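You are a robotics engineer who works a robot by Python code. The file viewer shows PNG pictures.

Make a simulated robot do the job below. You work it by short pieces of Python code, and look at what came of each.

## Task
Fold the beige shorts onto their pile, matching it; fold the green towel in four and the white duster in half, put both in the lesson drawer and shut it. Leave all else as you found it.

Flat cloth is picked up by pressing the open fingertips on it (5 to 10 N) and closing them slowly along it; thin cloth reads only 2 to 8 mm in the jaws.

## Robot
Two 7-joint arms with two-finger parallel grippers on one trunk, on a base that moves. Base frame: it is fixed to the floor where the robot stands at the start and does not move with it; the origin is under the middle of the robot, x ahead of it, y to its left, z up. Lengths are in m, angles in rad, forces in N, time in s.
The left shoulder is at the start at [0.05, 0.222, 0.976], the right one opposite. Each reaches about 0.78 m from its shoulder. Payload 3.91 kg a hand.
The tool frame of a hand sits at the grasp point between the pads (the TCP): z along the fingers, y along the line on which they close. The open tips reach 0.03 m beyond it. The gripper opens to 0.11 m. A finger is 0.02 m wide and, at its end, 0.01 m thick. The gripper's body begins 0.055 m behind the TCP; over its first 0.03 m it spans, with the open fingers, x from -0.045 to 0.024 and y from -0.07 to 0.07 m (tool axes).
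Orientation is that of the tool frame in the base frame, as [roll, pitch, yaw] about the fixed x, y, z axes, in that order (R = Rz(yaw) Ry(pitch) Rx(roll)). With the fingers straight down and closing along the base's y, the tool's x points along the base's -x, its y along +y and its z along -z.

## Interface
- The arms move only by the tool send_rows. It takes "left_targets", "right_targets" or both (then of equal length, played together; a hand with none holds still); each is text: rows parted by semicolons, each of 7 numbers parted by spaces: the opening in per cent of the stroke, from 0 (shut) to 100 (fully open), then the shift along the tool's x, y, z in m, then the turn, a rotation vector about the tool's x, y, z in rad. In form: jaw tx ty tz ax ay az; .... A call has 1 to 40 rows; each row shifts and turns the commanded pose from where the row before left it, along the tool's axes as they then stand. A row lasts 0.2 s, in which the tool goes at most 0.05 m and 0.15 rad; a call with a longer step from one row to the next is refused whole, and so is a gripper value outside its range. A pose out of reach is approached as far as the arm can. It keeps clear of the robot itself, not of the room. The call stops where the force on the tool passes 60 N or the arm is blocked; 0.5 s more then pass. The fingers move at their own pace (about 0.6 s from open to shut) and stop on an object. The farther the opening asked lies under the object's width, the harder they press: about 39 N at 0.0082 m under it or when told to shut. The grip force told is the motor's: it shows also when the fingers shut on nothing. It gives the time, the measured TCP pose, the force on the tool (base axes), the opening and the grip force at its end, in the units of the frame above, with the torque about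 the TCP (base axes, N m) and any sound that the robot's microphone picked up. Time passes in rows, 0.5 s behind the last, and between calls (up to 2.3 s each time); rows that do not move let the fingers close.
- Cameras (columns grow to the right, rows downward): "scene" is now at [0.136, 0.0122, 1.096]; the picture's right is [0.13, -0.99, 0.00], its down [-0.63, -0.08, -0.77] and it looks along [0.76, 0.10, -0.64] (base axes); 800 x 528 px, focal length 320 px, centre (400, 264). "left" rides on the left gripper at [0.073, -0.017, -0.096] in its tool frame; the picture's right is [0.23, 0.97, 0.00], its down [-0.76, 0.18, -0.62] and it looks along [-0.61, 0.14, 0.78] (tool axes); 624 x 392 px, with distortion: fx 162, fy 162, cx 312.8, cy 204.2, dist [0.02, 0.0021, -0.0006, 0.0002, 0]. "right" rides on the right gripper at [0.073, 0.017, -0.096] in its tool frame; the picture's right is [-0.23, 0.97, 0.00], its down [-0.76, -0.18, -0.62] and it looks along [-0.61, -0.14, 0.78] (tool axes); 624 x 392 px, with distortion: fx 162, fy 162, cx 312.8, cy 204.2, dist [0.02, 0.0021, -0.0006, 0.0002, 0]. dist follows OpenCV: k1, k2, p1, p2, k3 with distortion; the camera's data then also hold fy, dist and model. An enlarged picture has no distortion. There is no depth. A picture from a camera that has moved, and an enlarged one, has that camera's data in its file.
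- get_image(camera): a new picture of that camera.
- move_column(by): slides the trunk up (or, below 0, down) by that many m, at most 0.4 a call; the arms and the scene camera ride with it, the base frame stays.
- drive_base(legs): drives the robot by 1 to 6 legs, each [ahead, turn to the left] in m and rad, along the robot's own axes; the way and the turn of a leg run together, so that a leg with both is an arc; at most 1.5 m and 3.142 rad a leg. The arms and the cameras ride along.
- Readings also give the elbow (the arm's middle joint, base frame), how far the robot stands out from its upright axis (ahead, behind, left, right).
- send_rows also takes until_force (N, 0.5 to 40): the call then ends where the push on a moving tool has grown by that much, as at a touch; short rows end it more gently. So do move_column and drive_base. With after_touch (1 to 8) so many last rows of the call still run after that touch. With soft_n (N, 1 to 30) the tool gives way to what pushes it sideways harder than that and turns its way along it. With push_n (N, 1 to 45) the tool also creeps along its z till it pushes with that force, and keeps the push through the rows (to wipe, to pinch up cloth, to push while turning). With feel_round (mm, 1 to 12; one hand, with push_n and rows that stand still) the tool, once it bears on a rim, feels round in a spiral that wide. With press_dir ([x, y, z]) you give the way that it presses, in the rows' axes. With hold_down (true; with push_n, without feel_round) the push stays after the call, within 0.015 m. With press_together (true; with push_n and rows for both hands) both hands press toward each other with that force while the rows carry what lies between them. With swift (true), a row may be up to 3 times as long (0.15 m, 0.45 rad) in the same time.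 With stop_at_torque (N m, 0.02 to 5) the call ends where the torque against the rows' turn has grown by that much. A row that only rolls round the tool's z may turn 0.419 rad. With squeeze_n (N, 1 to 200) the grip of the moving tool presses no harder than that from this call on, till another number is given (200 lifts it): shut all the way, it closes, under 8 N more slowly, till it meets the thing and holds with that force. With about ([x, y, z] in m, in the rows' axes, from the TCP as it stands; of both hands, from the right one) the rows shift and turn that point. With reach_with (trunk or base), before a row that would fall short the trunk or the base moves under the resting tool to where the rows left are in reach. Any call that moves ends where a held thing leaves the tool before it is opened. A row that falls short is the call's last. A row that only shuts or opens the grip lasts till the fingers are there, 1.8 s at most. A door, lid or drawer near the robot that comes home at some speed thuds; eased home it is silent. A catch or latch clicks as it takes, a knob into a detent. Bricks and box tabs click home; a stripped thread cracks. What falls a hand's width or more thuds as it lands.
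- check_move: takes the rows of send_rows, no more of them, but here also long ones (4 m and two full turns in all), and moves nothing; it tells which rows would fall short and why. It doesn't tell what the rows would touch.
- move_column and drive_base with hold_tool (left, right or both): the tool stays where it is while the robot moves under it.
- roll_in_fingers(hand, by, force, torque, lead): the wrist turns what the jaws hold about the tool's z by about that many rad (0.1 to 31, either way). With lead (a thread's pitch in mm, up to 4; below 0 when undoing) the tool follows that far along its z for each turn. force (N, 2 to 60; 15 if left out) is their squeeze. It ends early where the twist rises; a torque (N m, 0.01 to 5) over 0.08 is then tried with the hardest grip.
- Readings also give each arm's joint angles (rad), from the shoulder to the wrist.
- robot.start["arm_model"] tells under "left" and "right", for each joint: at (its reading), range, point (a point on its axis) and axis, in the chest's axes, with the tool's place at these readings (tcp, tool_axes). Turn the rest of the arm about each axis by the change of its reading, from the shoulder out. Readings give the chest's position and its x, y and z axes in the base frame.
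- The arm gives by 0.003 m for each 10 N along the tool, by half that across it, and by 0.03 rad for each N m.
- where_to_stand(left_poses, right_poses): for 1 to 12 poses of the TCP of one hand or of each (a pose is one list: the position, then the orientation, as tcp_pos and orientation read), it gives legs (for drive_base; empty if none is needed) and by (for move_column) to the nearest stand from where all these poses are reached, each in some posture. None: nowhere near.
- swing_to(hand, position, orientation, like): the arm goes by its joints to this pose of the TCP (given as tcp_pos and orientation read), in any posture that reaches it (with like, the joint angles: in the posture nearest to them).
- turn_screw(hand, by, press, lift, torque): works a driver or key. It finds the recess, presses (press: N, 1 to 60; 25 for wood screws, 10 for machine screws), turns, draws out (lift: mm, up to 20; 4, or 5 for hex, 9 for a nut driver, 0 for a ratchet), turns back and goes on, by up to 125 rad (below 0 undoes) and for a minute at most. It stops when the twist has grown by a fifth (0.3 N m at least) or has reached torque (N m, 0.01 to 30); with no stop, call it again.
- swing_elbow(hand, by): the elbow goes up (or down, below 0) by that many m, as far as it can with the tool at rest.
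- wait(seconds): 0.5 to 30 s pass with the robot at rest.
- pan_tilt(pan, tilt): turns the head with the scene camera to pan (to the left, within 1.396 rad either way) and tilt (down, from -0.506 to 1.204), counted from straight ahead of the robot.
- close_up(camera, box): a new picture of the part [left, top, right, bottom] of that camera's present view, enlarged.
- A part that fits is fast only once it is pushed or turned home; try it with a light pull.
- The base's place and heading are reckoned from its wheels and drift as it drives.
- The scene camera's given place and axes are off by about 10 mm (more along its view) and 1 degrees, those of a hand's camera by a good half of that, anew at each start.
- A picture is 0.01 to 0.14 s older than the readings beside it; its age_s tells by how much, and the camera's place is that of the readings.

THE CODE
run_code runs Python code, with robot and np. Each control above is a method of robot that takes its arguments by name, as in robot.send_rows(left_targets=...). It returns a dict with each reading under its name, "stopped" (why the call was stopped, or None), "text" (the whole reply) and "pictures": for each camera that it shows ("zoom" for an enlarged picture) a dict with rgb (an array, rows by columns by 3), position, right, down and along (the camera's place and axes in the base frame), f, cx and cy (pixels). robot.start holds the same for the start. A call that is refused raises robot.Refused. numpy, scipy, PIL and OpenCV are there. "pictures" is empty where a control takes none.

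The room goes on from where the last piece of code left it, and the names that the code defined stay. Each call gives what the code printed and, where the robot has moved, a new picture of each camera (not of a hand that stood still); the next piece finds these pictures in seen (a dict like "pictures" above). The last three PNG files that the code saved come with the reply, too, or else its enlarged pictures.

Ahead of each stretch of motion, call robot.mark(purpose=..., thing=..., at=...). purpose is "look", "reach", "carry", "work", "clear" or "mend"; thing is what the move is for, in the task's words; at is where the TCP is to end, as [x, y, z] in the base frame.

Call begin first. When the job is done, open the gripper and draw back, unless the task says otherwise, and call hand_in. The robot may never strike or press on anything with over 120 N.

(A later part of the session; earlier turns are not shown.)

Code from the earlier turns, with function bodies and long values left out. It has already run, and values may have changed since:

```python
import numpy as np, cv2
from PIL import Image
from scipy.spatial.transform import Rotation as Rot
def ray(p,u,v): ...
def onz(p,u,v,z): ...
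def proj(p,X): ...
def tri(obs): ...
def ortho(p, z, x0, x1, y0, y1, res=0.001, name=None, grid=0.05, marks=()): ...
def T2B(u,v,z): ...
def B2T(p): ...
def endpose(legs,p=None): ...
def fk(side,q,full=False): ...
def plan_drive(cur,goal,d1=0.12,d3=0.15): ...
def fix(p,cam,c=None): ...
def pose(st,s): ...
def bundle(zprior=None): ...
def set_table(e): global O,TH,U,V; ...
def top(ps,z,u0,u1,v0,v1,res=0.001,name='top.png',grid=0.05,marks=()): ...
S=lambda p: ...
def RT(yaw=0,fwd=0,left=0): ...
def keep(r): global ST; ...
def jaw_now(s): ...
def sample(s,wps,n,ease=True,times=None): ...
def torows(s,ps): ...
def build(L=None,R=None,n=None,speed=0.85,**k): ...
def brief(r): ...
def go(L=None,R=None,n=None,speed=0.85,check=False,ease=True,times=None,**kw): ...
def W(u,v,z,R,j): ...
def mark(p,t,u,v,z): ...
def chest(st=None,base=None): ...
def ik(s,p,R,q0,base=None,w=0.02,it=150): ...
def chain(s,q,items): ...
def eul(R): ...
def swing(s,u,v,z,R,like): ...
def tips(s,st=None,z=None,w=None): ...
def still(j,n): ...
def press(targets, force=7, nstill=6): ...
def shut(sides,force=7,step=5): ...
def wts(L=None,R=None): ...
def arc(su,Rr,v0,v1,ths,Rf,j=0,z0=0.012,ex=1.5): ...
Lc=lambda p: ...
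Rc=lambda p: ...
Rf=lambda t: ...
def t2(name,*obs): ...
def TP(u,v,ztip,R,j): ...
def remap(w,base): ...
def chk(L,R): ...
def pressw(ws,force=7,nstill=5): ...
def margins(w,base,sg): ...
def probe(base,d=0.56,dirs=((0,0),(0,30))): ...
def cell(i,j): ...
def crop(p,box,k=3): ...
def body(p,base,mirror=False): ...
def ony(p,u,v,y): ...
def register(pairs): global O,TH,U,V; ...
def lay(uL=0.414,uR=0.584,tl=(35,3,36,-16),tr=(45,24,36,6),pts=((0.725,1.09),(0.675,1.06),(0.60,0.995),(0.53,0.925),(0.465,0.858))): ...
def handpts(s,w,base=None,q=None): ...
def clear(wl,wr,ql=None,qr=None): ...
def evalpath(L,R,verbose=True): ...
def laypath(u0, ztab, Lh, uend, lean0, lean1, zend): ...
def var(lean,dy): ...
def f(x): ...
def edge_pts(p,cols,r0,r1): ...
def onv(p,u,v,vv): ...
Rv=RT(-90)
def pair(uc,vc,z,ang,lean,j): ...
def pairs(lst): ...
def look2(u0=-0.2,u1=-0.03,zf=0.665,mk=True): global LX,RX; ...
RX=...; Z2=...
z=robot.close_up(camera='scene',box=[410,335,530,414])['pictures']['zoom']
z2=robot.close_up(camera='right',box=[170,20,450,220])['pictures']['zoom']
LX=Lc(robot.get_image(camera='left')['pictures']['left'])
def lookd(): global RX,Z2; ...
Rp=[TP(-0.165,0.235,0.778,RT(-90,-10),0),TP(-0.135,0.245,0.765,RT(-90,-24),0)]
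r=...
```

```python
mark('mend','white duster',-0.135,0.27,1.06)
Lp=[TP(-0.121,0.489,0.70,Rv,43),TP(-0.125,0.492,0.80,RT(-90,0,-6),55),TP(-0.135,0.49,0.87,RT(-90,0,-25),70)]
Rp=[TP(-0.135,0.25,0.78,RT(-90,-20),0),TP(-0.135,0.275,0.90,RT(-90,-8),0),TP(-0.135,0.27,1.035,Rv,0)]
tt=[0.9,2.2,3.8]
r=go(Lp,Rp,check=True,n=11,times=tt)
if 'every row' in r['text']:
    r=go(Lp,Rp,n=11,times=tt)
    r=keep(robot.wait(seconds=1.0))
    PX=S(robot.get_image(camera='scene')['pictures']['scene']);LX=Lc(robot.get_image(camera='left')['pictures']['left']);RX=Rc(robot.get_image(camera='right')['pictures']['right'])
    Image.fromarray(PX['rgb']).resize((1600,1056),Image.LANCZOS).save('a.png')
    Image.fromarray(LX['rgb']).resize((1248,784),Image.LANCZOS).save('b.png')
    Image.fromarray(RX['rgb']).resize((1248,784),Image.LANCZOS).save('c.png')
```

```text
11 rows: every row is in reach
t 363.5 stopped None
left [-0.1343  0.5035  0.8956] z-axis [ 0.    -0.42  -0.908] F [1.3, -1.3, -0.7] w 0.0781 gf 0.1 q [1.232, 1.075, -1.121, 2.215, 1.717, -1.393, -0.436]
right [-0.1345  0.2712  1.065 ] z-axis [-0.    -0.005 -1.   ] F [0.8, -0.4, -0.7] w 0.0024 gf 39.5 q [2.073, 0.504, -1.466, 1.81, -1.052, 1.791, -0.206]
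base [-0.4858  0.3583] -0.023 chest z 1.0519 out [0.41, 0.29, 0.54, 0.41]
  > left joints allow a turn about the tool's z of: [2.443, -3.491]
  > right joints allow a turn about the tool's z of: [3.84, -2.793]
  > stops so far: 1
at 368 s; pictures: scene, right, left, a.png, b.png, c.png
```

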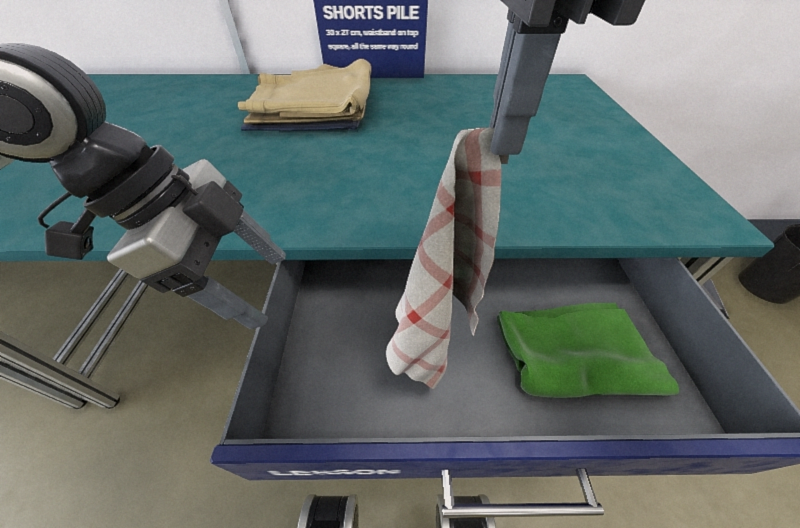

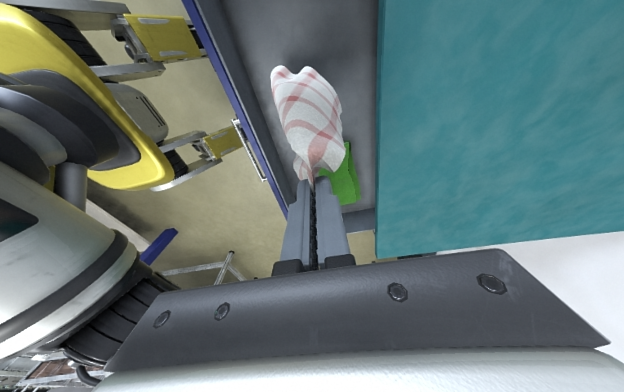

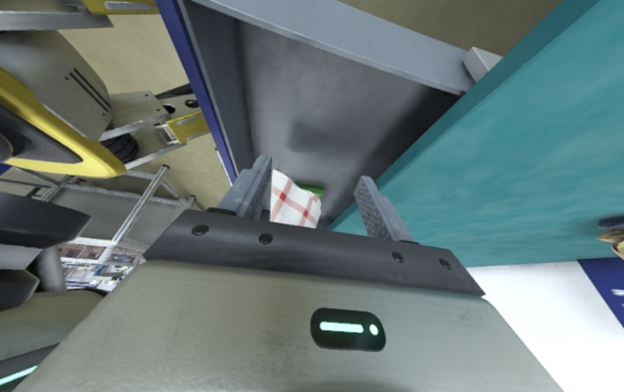

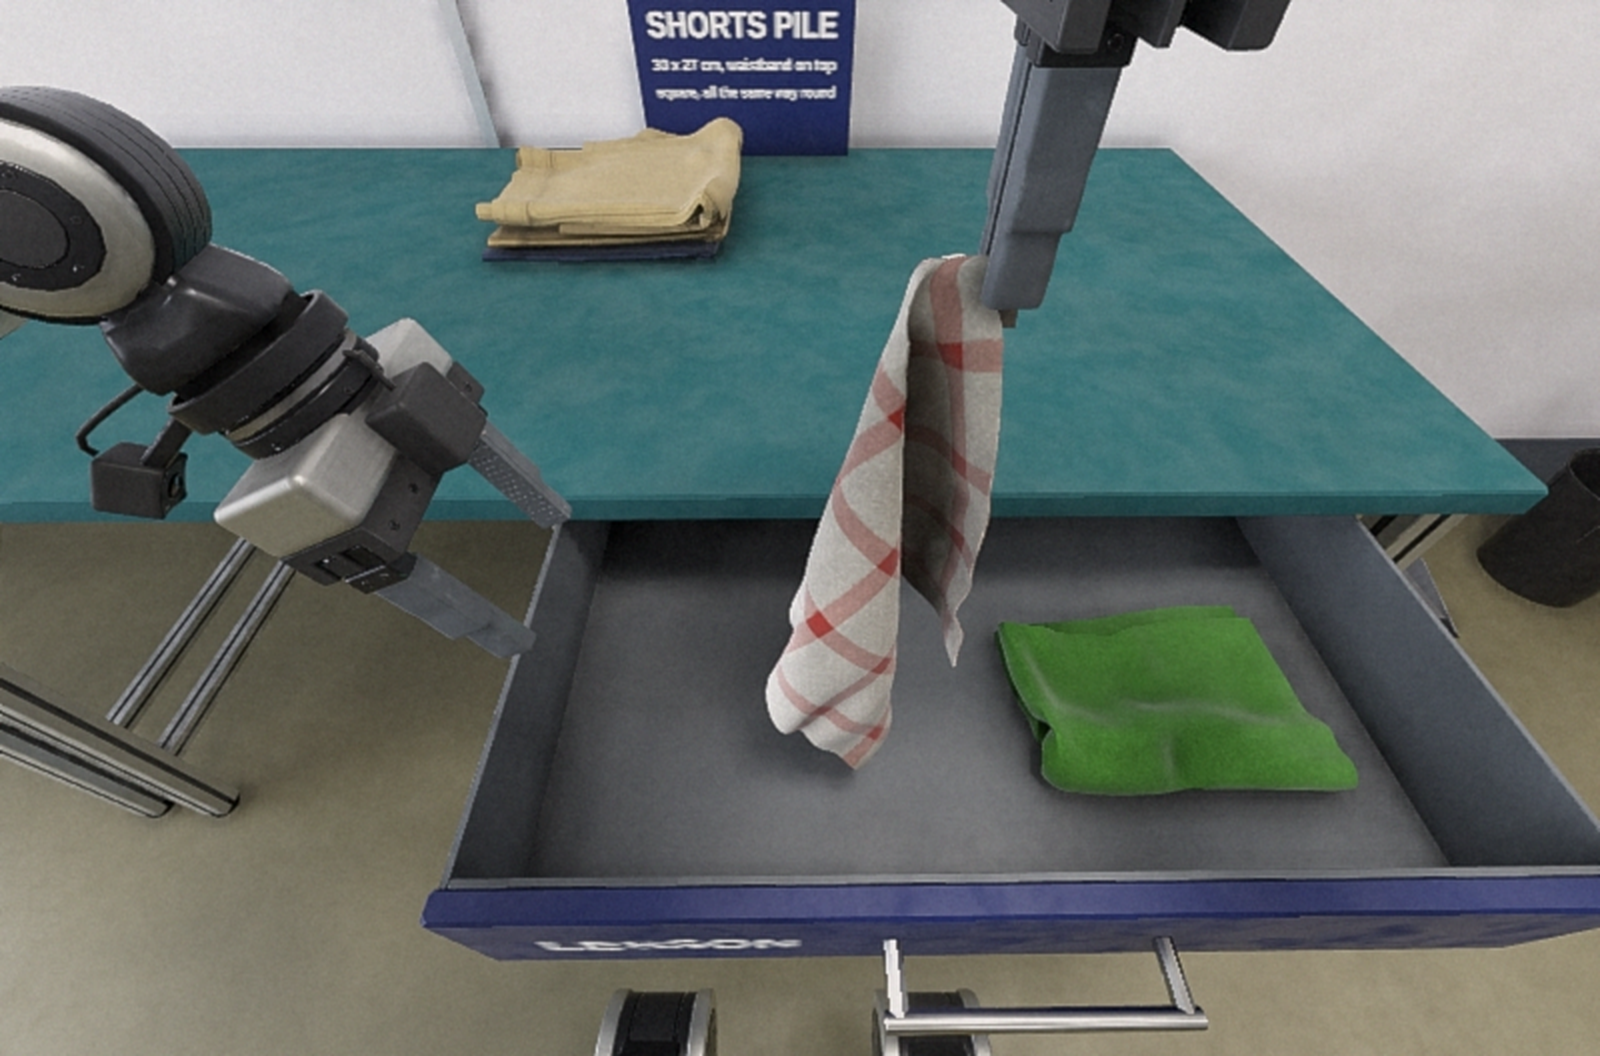

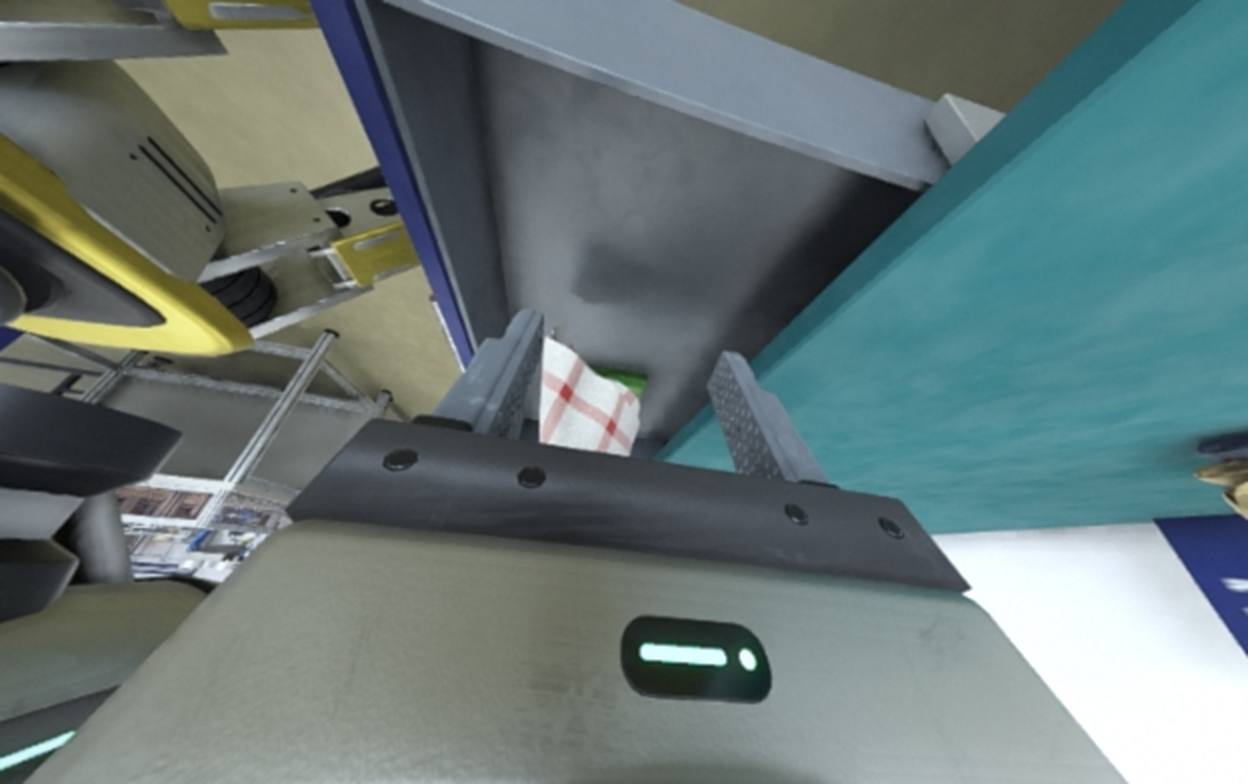

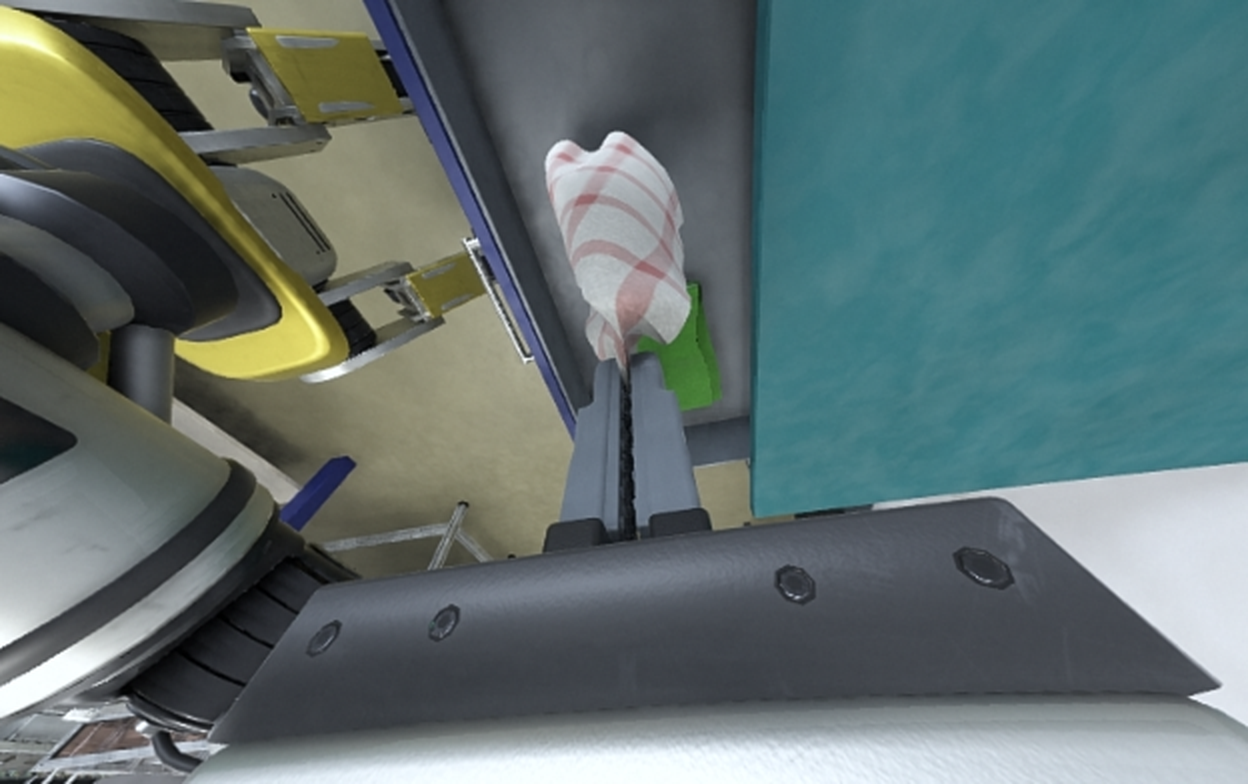

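```python
ZA=S(robot.close_up(camera='scene',box=[360,240,520,400])['pictures']['zoom']);print(ZA['rgb'].shape)
g=lambda a,p=0.7:np.clip((a/255.)**p*255,0,255).astype(np.uint8)
Image.fromarray(g(ZA['rgb'])).resize((ZA['rgb'].shape[1]*2,ZA['rgb'].shape[0]*2),Image.LANCZOS).save('a.png')
ZB=Lc(robot.close_up(camera='left',box=[240,140,360,240])['pictures']['zoom']);print(ZB['rgb'].shape)
Image.fromarray(ZB['rgb']).resize((ZB['rgb'].shape[1]*2,ZB['rgb'].shape[0]*2),Image.LANCZOS).save('b.png')
ZC=Rc(robot.close_up(camera='right',box=[250,50,380,200])['pictures']['zoom']);print(ZC['rgb'].shape)
Image.fromarray(ZC['rgb']).resize((ZC['rgb'].shape[1]*2,ZC['rgb'].shape[0]*2),Image.LANCZOS).save('c.png')
print(B2T(PX['position']))
```

```text
(528, 800, 3)
(388, 624, 3)
(388, 624, 3)
[-0.3548  0.3502  1.1593]
at 368 s; pictures: a.png, b.png, c.png
```

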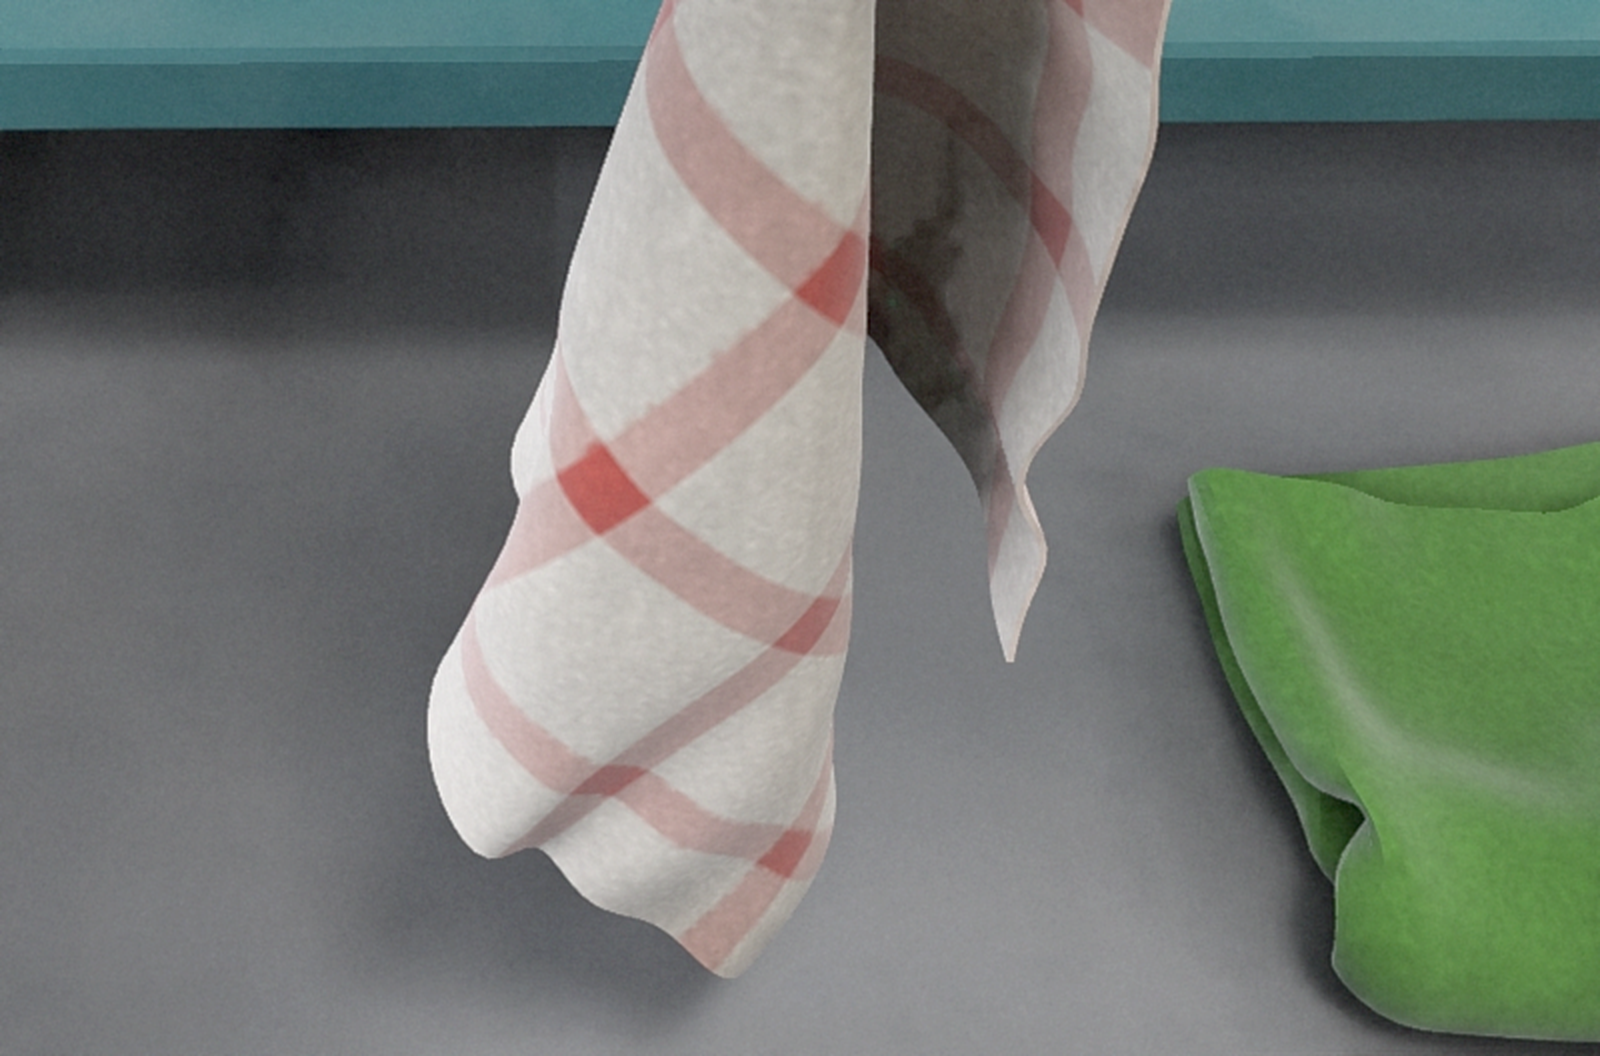

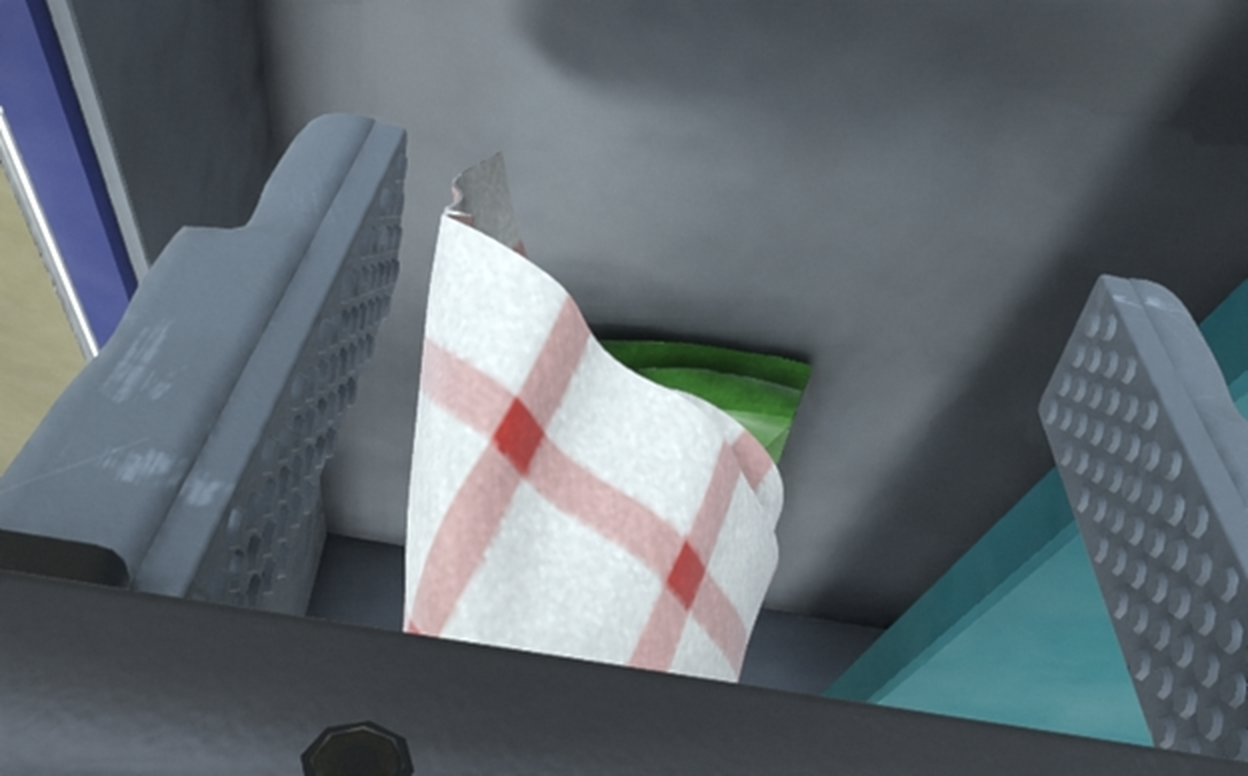

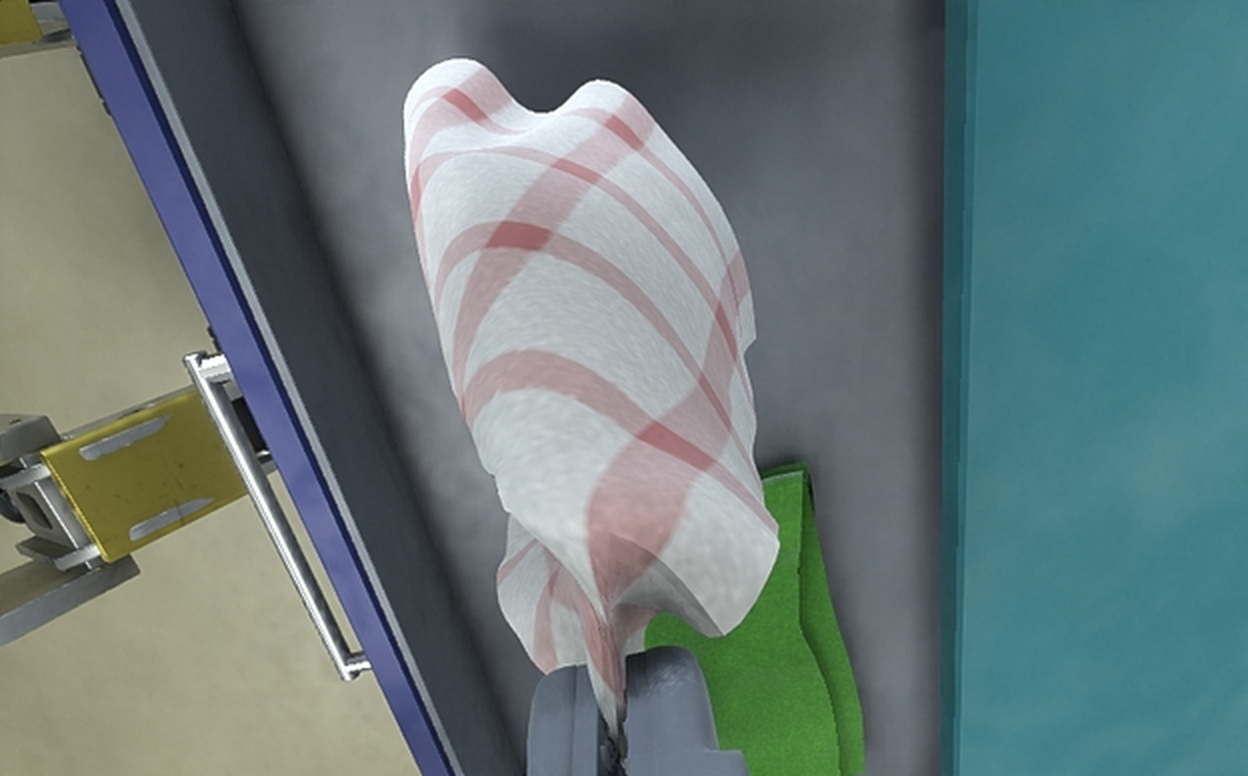

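```python
t2('B',(ZC,754/2,341/2),(ZB,770/2,505/2))
t2('C',(ZA,735/2,975/2),(ZB,447/2,212/2))
t2('D',(ZA,1010/2,660/2),(ZB,500/2,152/2))
for yaw in (50,60,70):
  for (u,v,z) in ((-0.09,0.32,1.12),(-0.09,0.30,1.10)):
    Rp=[TP(-0.11,0.285,1.08,RT(-90+(yaw+90)/2),0),TP(u,v,z,RT(yaw),0)]
    print(yaw,u,v,z,end=' ');r=go(None,Rp,check=True)
```

```text
B [-0.0795  0.2623  0.7774] [array([ 1.3, -0.5]), array([-1.6, -0.3])]
C [-0.1931  0.305   0.7236] [array([ 1.9, -5.5]), array([-3. , -2.7])]
D [-0.1529  0.2577  0.698 ] [array([-42.9,  83. ]), array([37. , 54.6])]
50 -0.09 0.32 1.12 25 rows: every row is in reach
50 -0.09 0.3 1.1 26 rows: every row is in reach
60 -0.09 0.32 1.12 27 rows: every row is in reach
60 -0.09 0.3 1.1 28 rows: every row is in reach
70 -0.09 0.32 1.12 29 rows: right hand would fall short: row 28 (row 28: joint 6, 7 at its end (1 is at the shoulder); short by 0.003 m and 0.07 rad; another posture of the arm reaches the last pose; with reach_with the robot looks for a place from which the rows are in reach)
70 -0.09 0.3 1.1 30 rows: every row is in reach
at 368 s; pictures: scene
```

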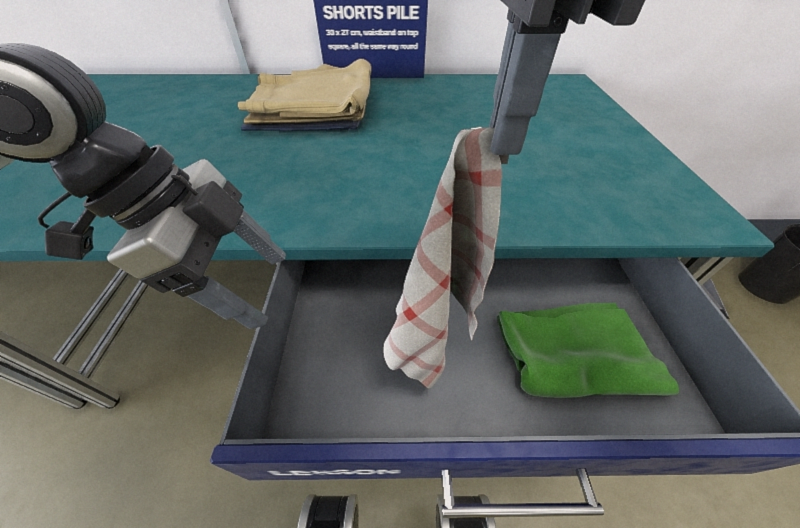

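```python
def RZ(d): return Rot.from_euler('z',d,degrees=True).as_matrix()
RLg=RZ(-25)@RT(-90,0,-68)
mark('mend','white duster',-0.10,0.31,1.14)
Rp=[TP(-0.115,0.285,1.08,RT(-15),0),TP(-0.10,0.31,1.11,RT(60),0)]
Lp=[TP(-0.125,0.48,0.88,RZ(-12)@RT(-90,0,-46),60),TP(-0.108,0.435,0.893,RLg,50)]
r=go(Lp,Rp,check=True,times=[1,2],n=22)
def look3():
    global PX,LX,RX
    PX=S(robot.get_image(camera='scene')['pictures']['scene']);LX=Lc(robot.get_image(camera='left')['pictures']['left']);RX=Rc(robot.get_image(camera='right')['pictures']['right'])
    Image.fromarray(PX['rgb']).resize((1600,1056),Image.LANCZOS).save('a.png')
    Image.fromarray(LX['rgb']).resize((1248,784),Image.LANCZOS).save('b.png')
    Image.fromarray(RX['rgb']).resize((1248,784),Image.LANCZOS).save('c.png')
if 'every row' in r['text']:
    r=go(Lp,Rp,times=[1,2],n=22);look3()
```

```text
23 rows: every row is in reach
t 373.4 stopped None
left [-0.0967  0.4601  0.9039] z-axis [-0.389 -0.841 -0.376] F [0.3, 1.6, -1.4] w 0.0551 gf 0.1 q [0.981, 0.88, -1.014, 1.693, 2.365, -1.36, -1.351]
right [-0.1003  0.31    1.1396] z-axis [-0.     0.003 -1.   ] F [-0.2, -2.4, -1.0] w 0.0024 gf 39.3 q [2.182, 0.286, -1.457, 1.4, -1.011, 1.92, -2.964]
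base [-0.4859  0.3583] -0.023 chest z 1.0522 out [0.51, 0.29, 0.51, 0.35]
  > left joints allow a turn about the tool's z of: [1.92, -4.712]
  > right joints allow a turn about the tool's z of: [6.283, 0.0]
  > stops so far: 1
at 374 s; pictures: scene, right, left, a.png, b.png, c.png
```

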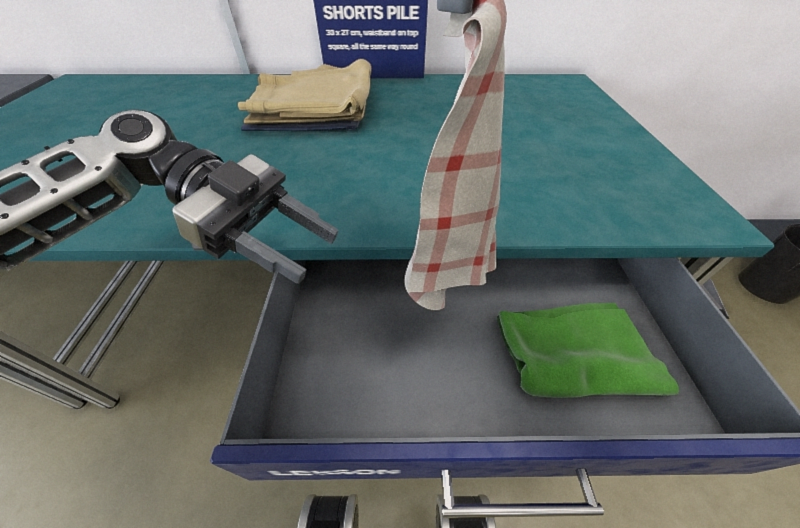

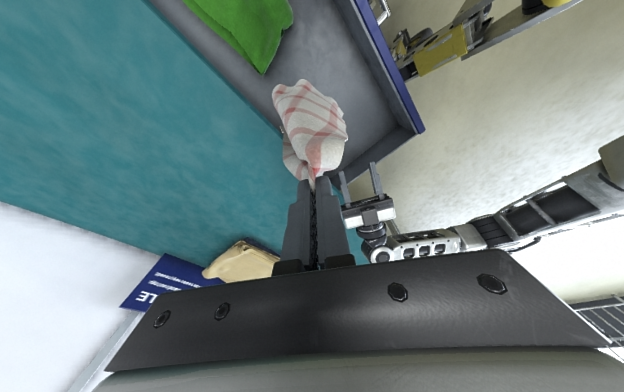

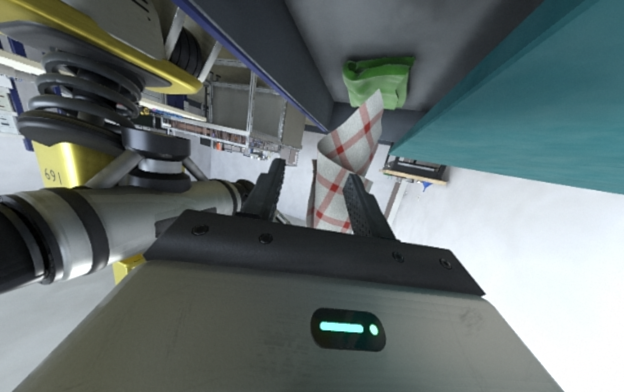

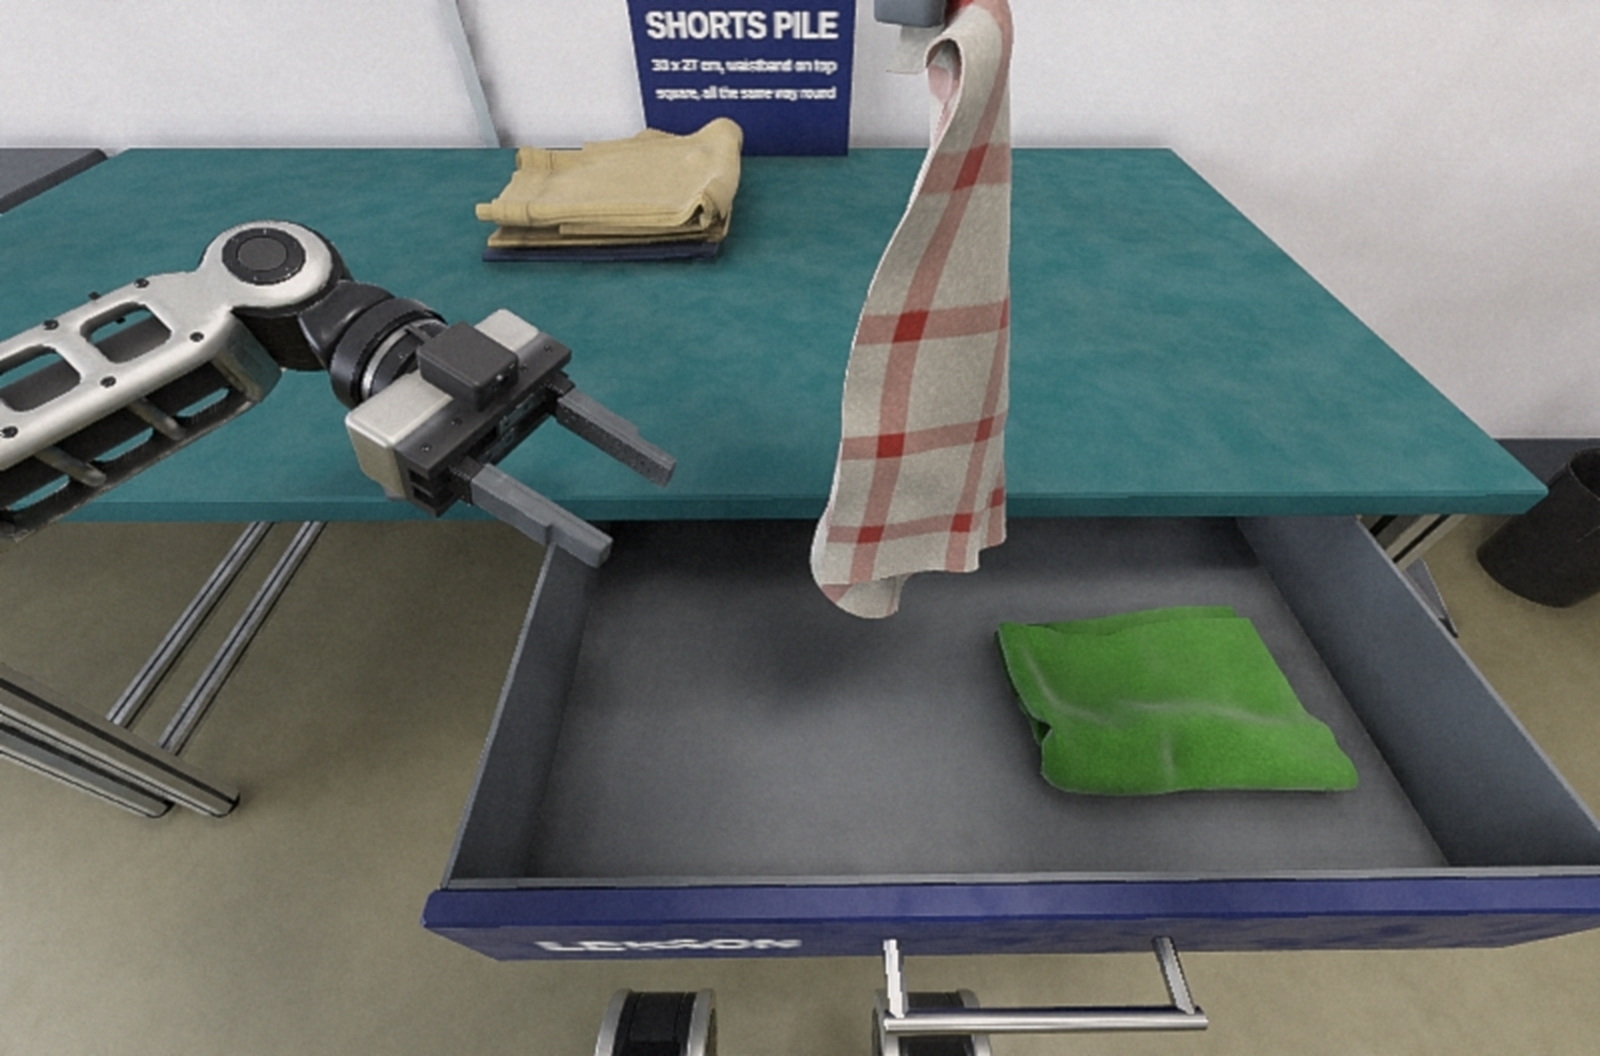

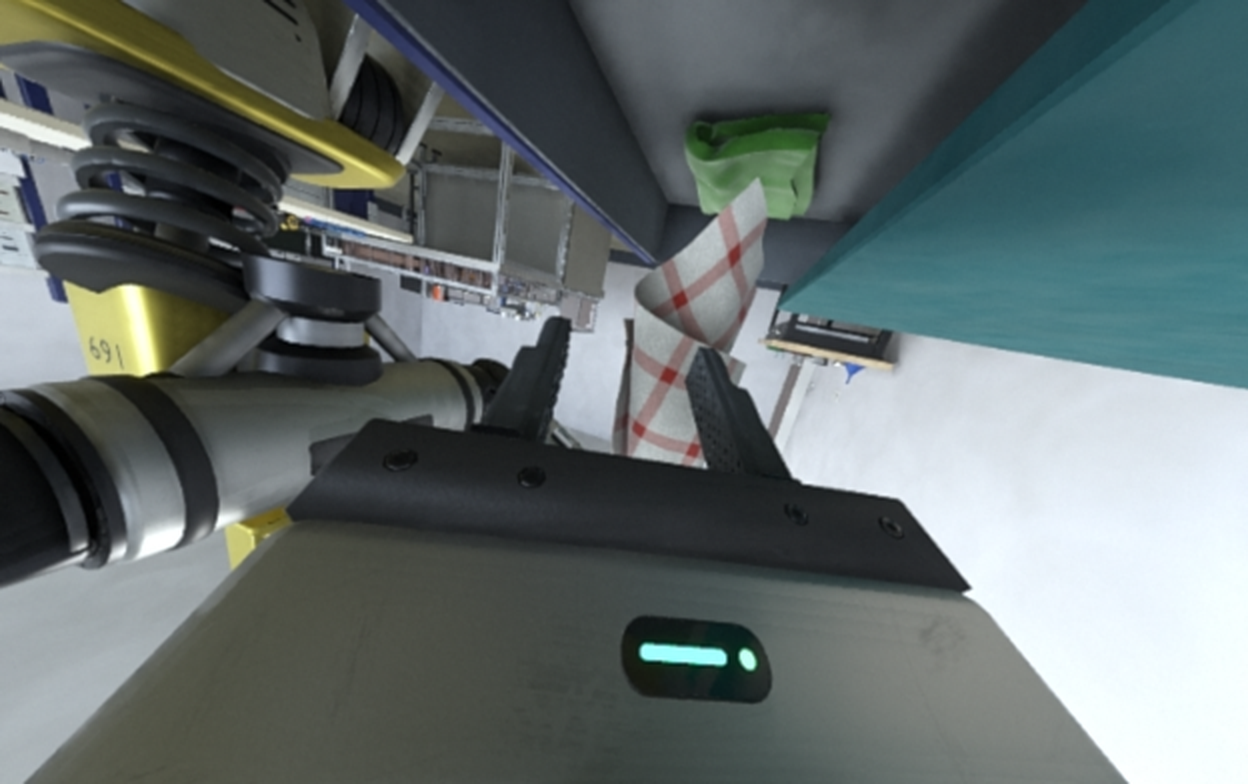

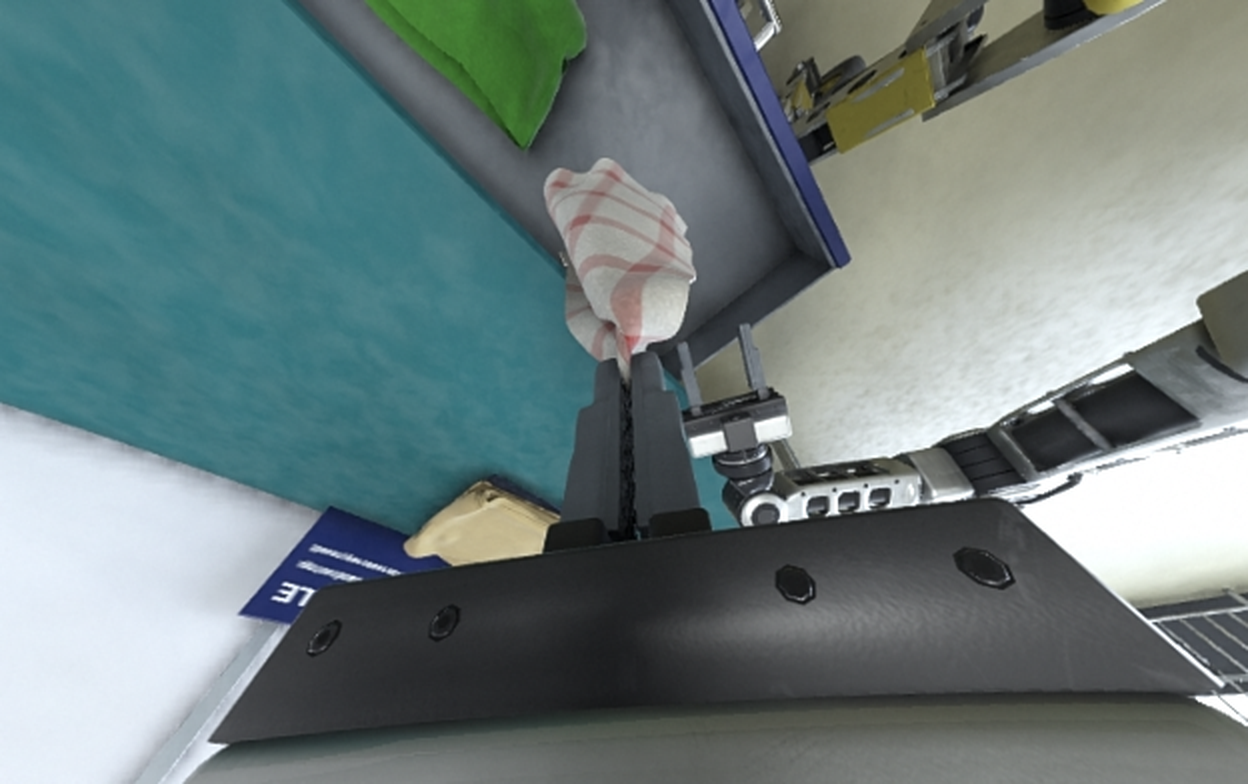

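```python
ZA=S(robot.close_up(camera='scene',box=[370,200,540,312])['pictures']['zoom'])
Image.fromarray(ZA['rgb']).resize((1600,1056),Image.LANCZOS).save('a.png')
ZB=Lc(robot.close_up(camera='left',box=[230,100,430,225])['pictures']['zoom'])
Image.fromarray(ZB['rgb']).resize((1248,776),Image.LANCZOS).save('b.png')
ZC=Rc(robot.close_up(camera='right',box=[230,70,420,190])['pictures']['zoom'])
Image.fromarray(ZC['rgb']).resize((1248,776),Image.LANCZOS).save('c.png')
```

```text
at 374 s; pictures: a.png, b.png, c.png
```

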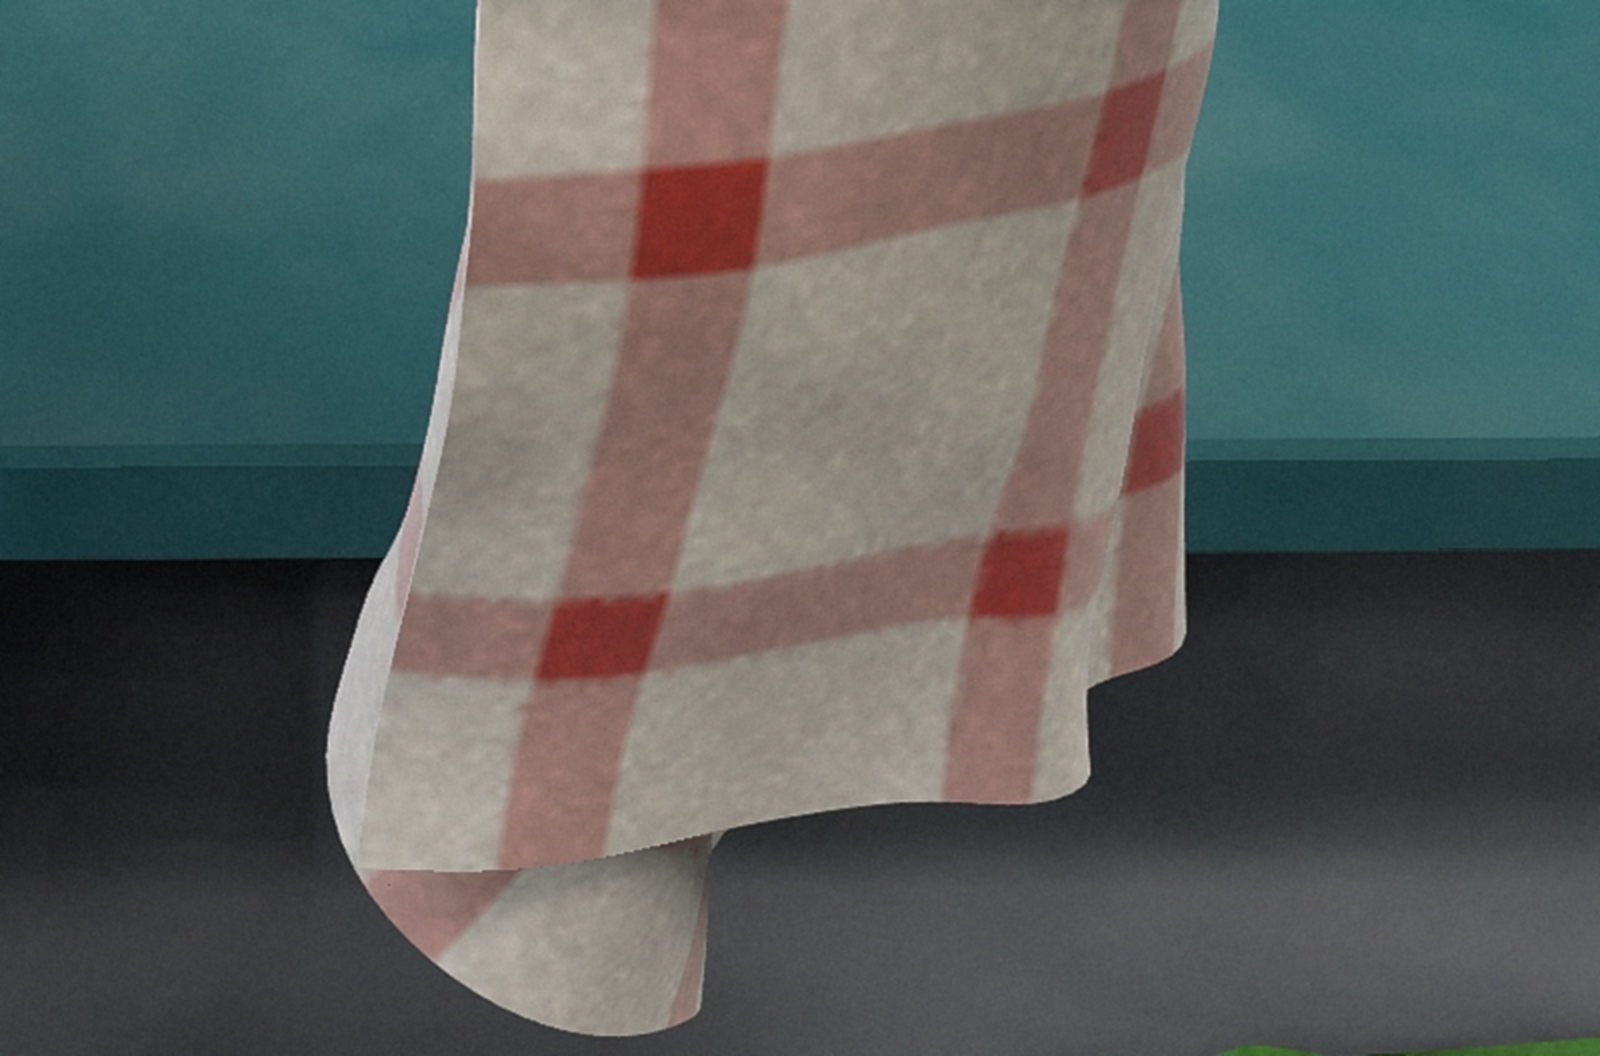

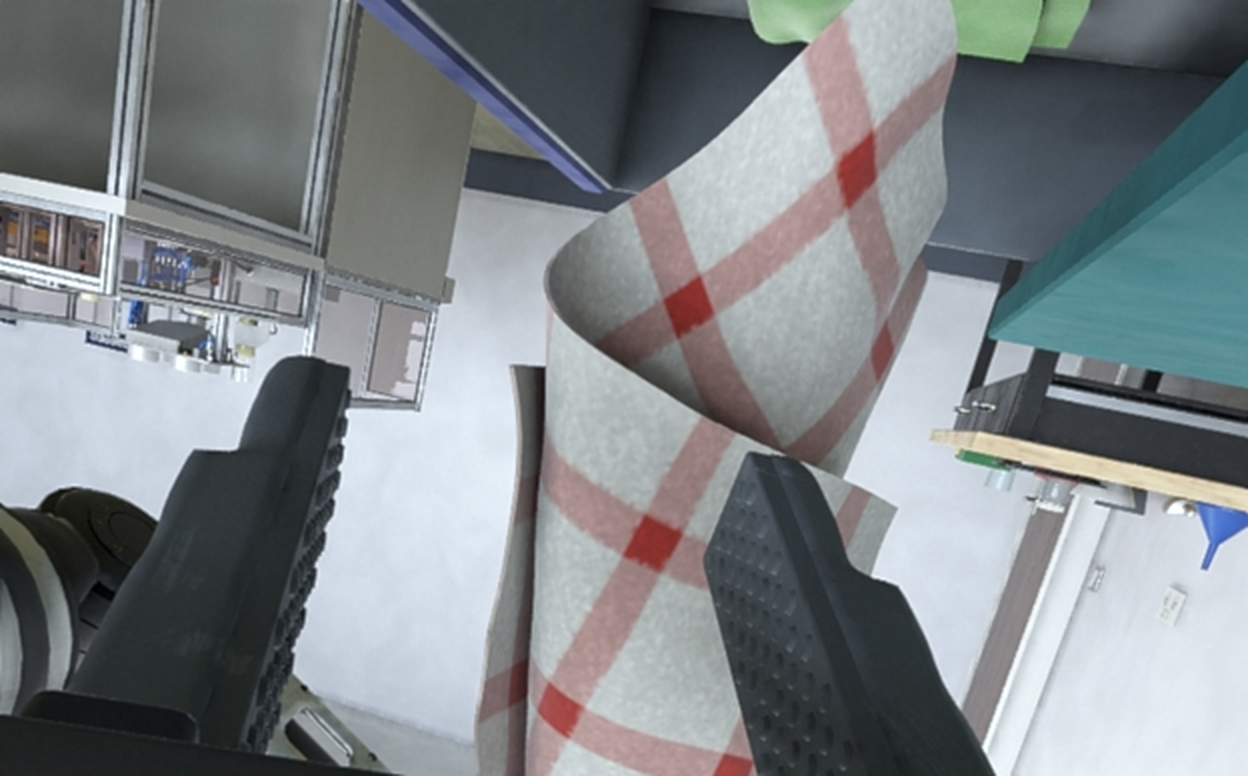

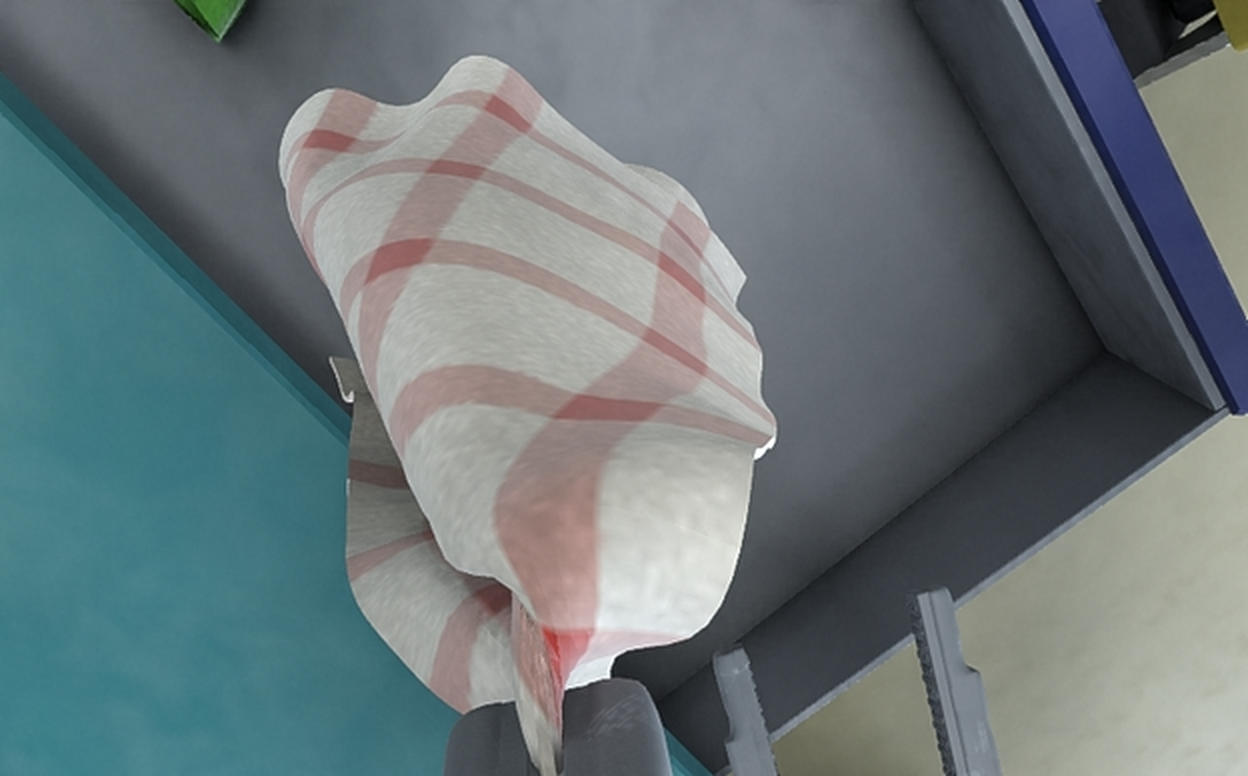

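```python
B=t2('B',(ZA,360/2,868/2),(ZB,510/2,366/2),(ZC,746/2,277/2))
t2('B AB',(ZA,360/2,868/2),(ZB,510/2,366/2))
t2('edge stripe1',(ZA,398/2,635/2),(ZB,514/2,505/2))
t2('edge stripe2',(ZA,471/2,235/2),(ZB,478/2,705/2))
t2('x11',(ZA,603/2,637/2),(ZC,690/2,235/2))
t2('x12',(ZA,1020/2,572/2),(ZC,512/2,112/2))
t2('x21',(ZA,700/2,218/2),(ZC,683/2,275/2))
t2('D',(ZB,896/2,508/2),(ZC,330/2,357/2))
# fold behind: lowest point of its rim
t2('fold rim',(ZA,610/2,1035/2),(ZB,560/2,250/2))
t2('fold stripe',(ZA,405/2,915/2),(ZB,600/2,345/2))
print(B2T(ZB['position']))
for px,py in [(545,366),(535,500),(530,700)]:
    d=ray(ZB,px/2,py/2);o=np.array(ZB['position'])
    print([np.round(B2T(o+d/np.linalg.norm(d)*s),3) for s in (0.21,0.23,0.25)])
```

```text
B [-0.1506  0.3378  0.8804] [array([-0.5,  2.5]), array([-4. ,  0.3]), array([-3.9,  1.8])]
B AB [-0.149   0.3376  0.8796] [array([ 0.4, -1.3]), array([-0.4, -0.5])]
edge stripe1 [-0.1416  0.334   0.9123] [array([ 0.3, -1.6]), array([-0.4, -0.6])]
edge stripe2 [-0.1407  0.3288  0.9683] [array([0.1, 1.3]), array([0.2, 0.5])]
x11 [-0.1478  0.3126  0.9182] [array([0.7, 0.3]), array([0.1, 0.3])]
x12 [-0.1327  0.2642  0.911 ] [array([1.3, 0.4]), array([0.3, 0.6])]
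x21 [-0.1424  0.3075  0.972 ] [array([0.6, 0.2]), array([0.1, 0.3])]
D [-0.0529  0.2693  0.8944] [array([-0.9, -0.5]), array([-0.6,  0.8])]
fold rim [-0.1529  0.3067  0.8491] [array([-0.4,  1.3]), array([0.4, 0.5])]
fold stripe [-0.1369  0.3298  0.8659] [array([  7.2, -31.7]), array([-10.8, -12.5])]
[-0.0607  0.5752  0.8756]
[array([-0.127,  0.376,  0.878]), array([-0.134,  0.357,  0.878]), array([-0.14 ,  0.338,  0.878])]
[array([-0.123,  0.377,  0.904]), array([-0.129,  0.358,  0.907]), array([-0.135,  0.339,  0.909])]
[array([-0.112,  0.383,  0.943]), array([-0.117,  0.365,  0.949]), array([-0.122,  0.347,  0.956])]
at 374 s; pictures: none, as the robot has not moved
```

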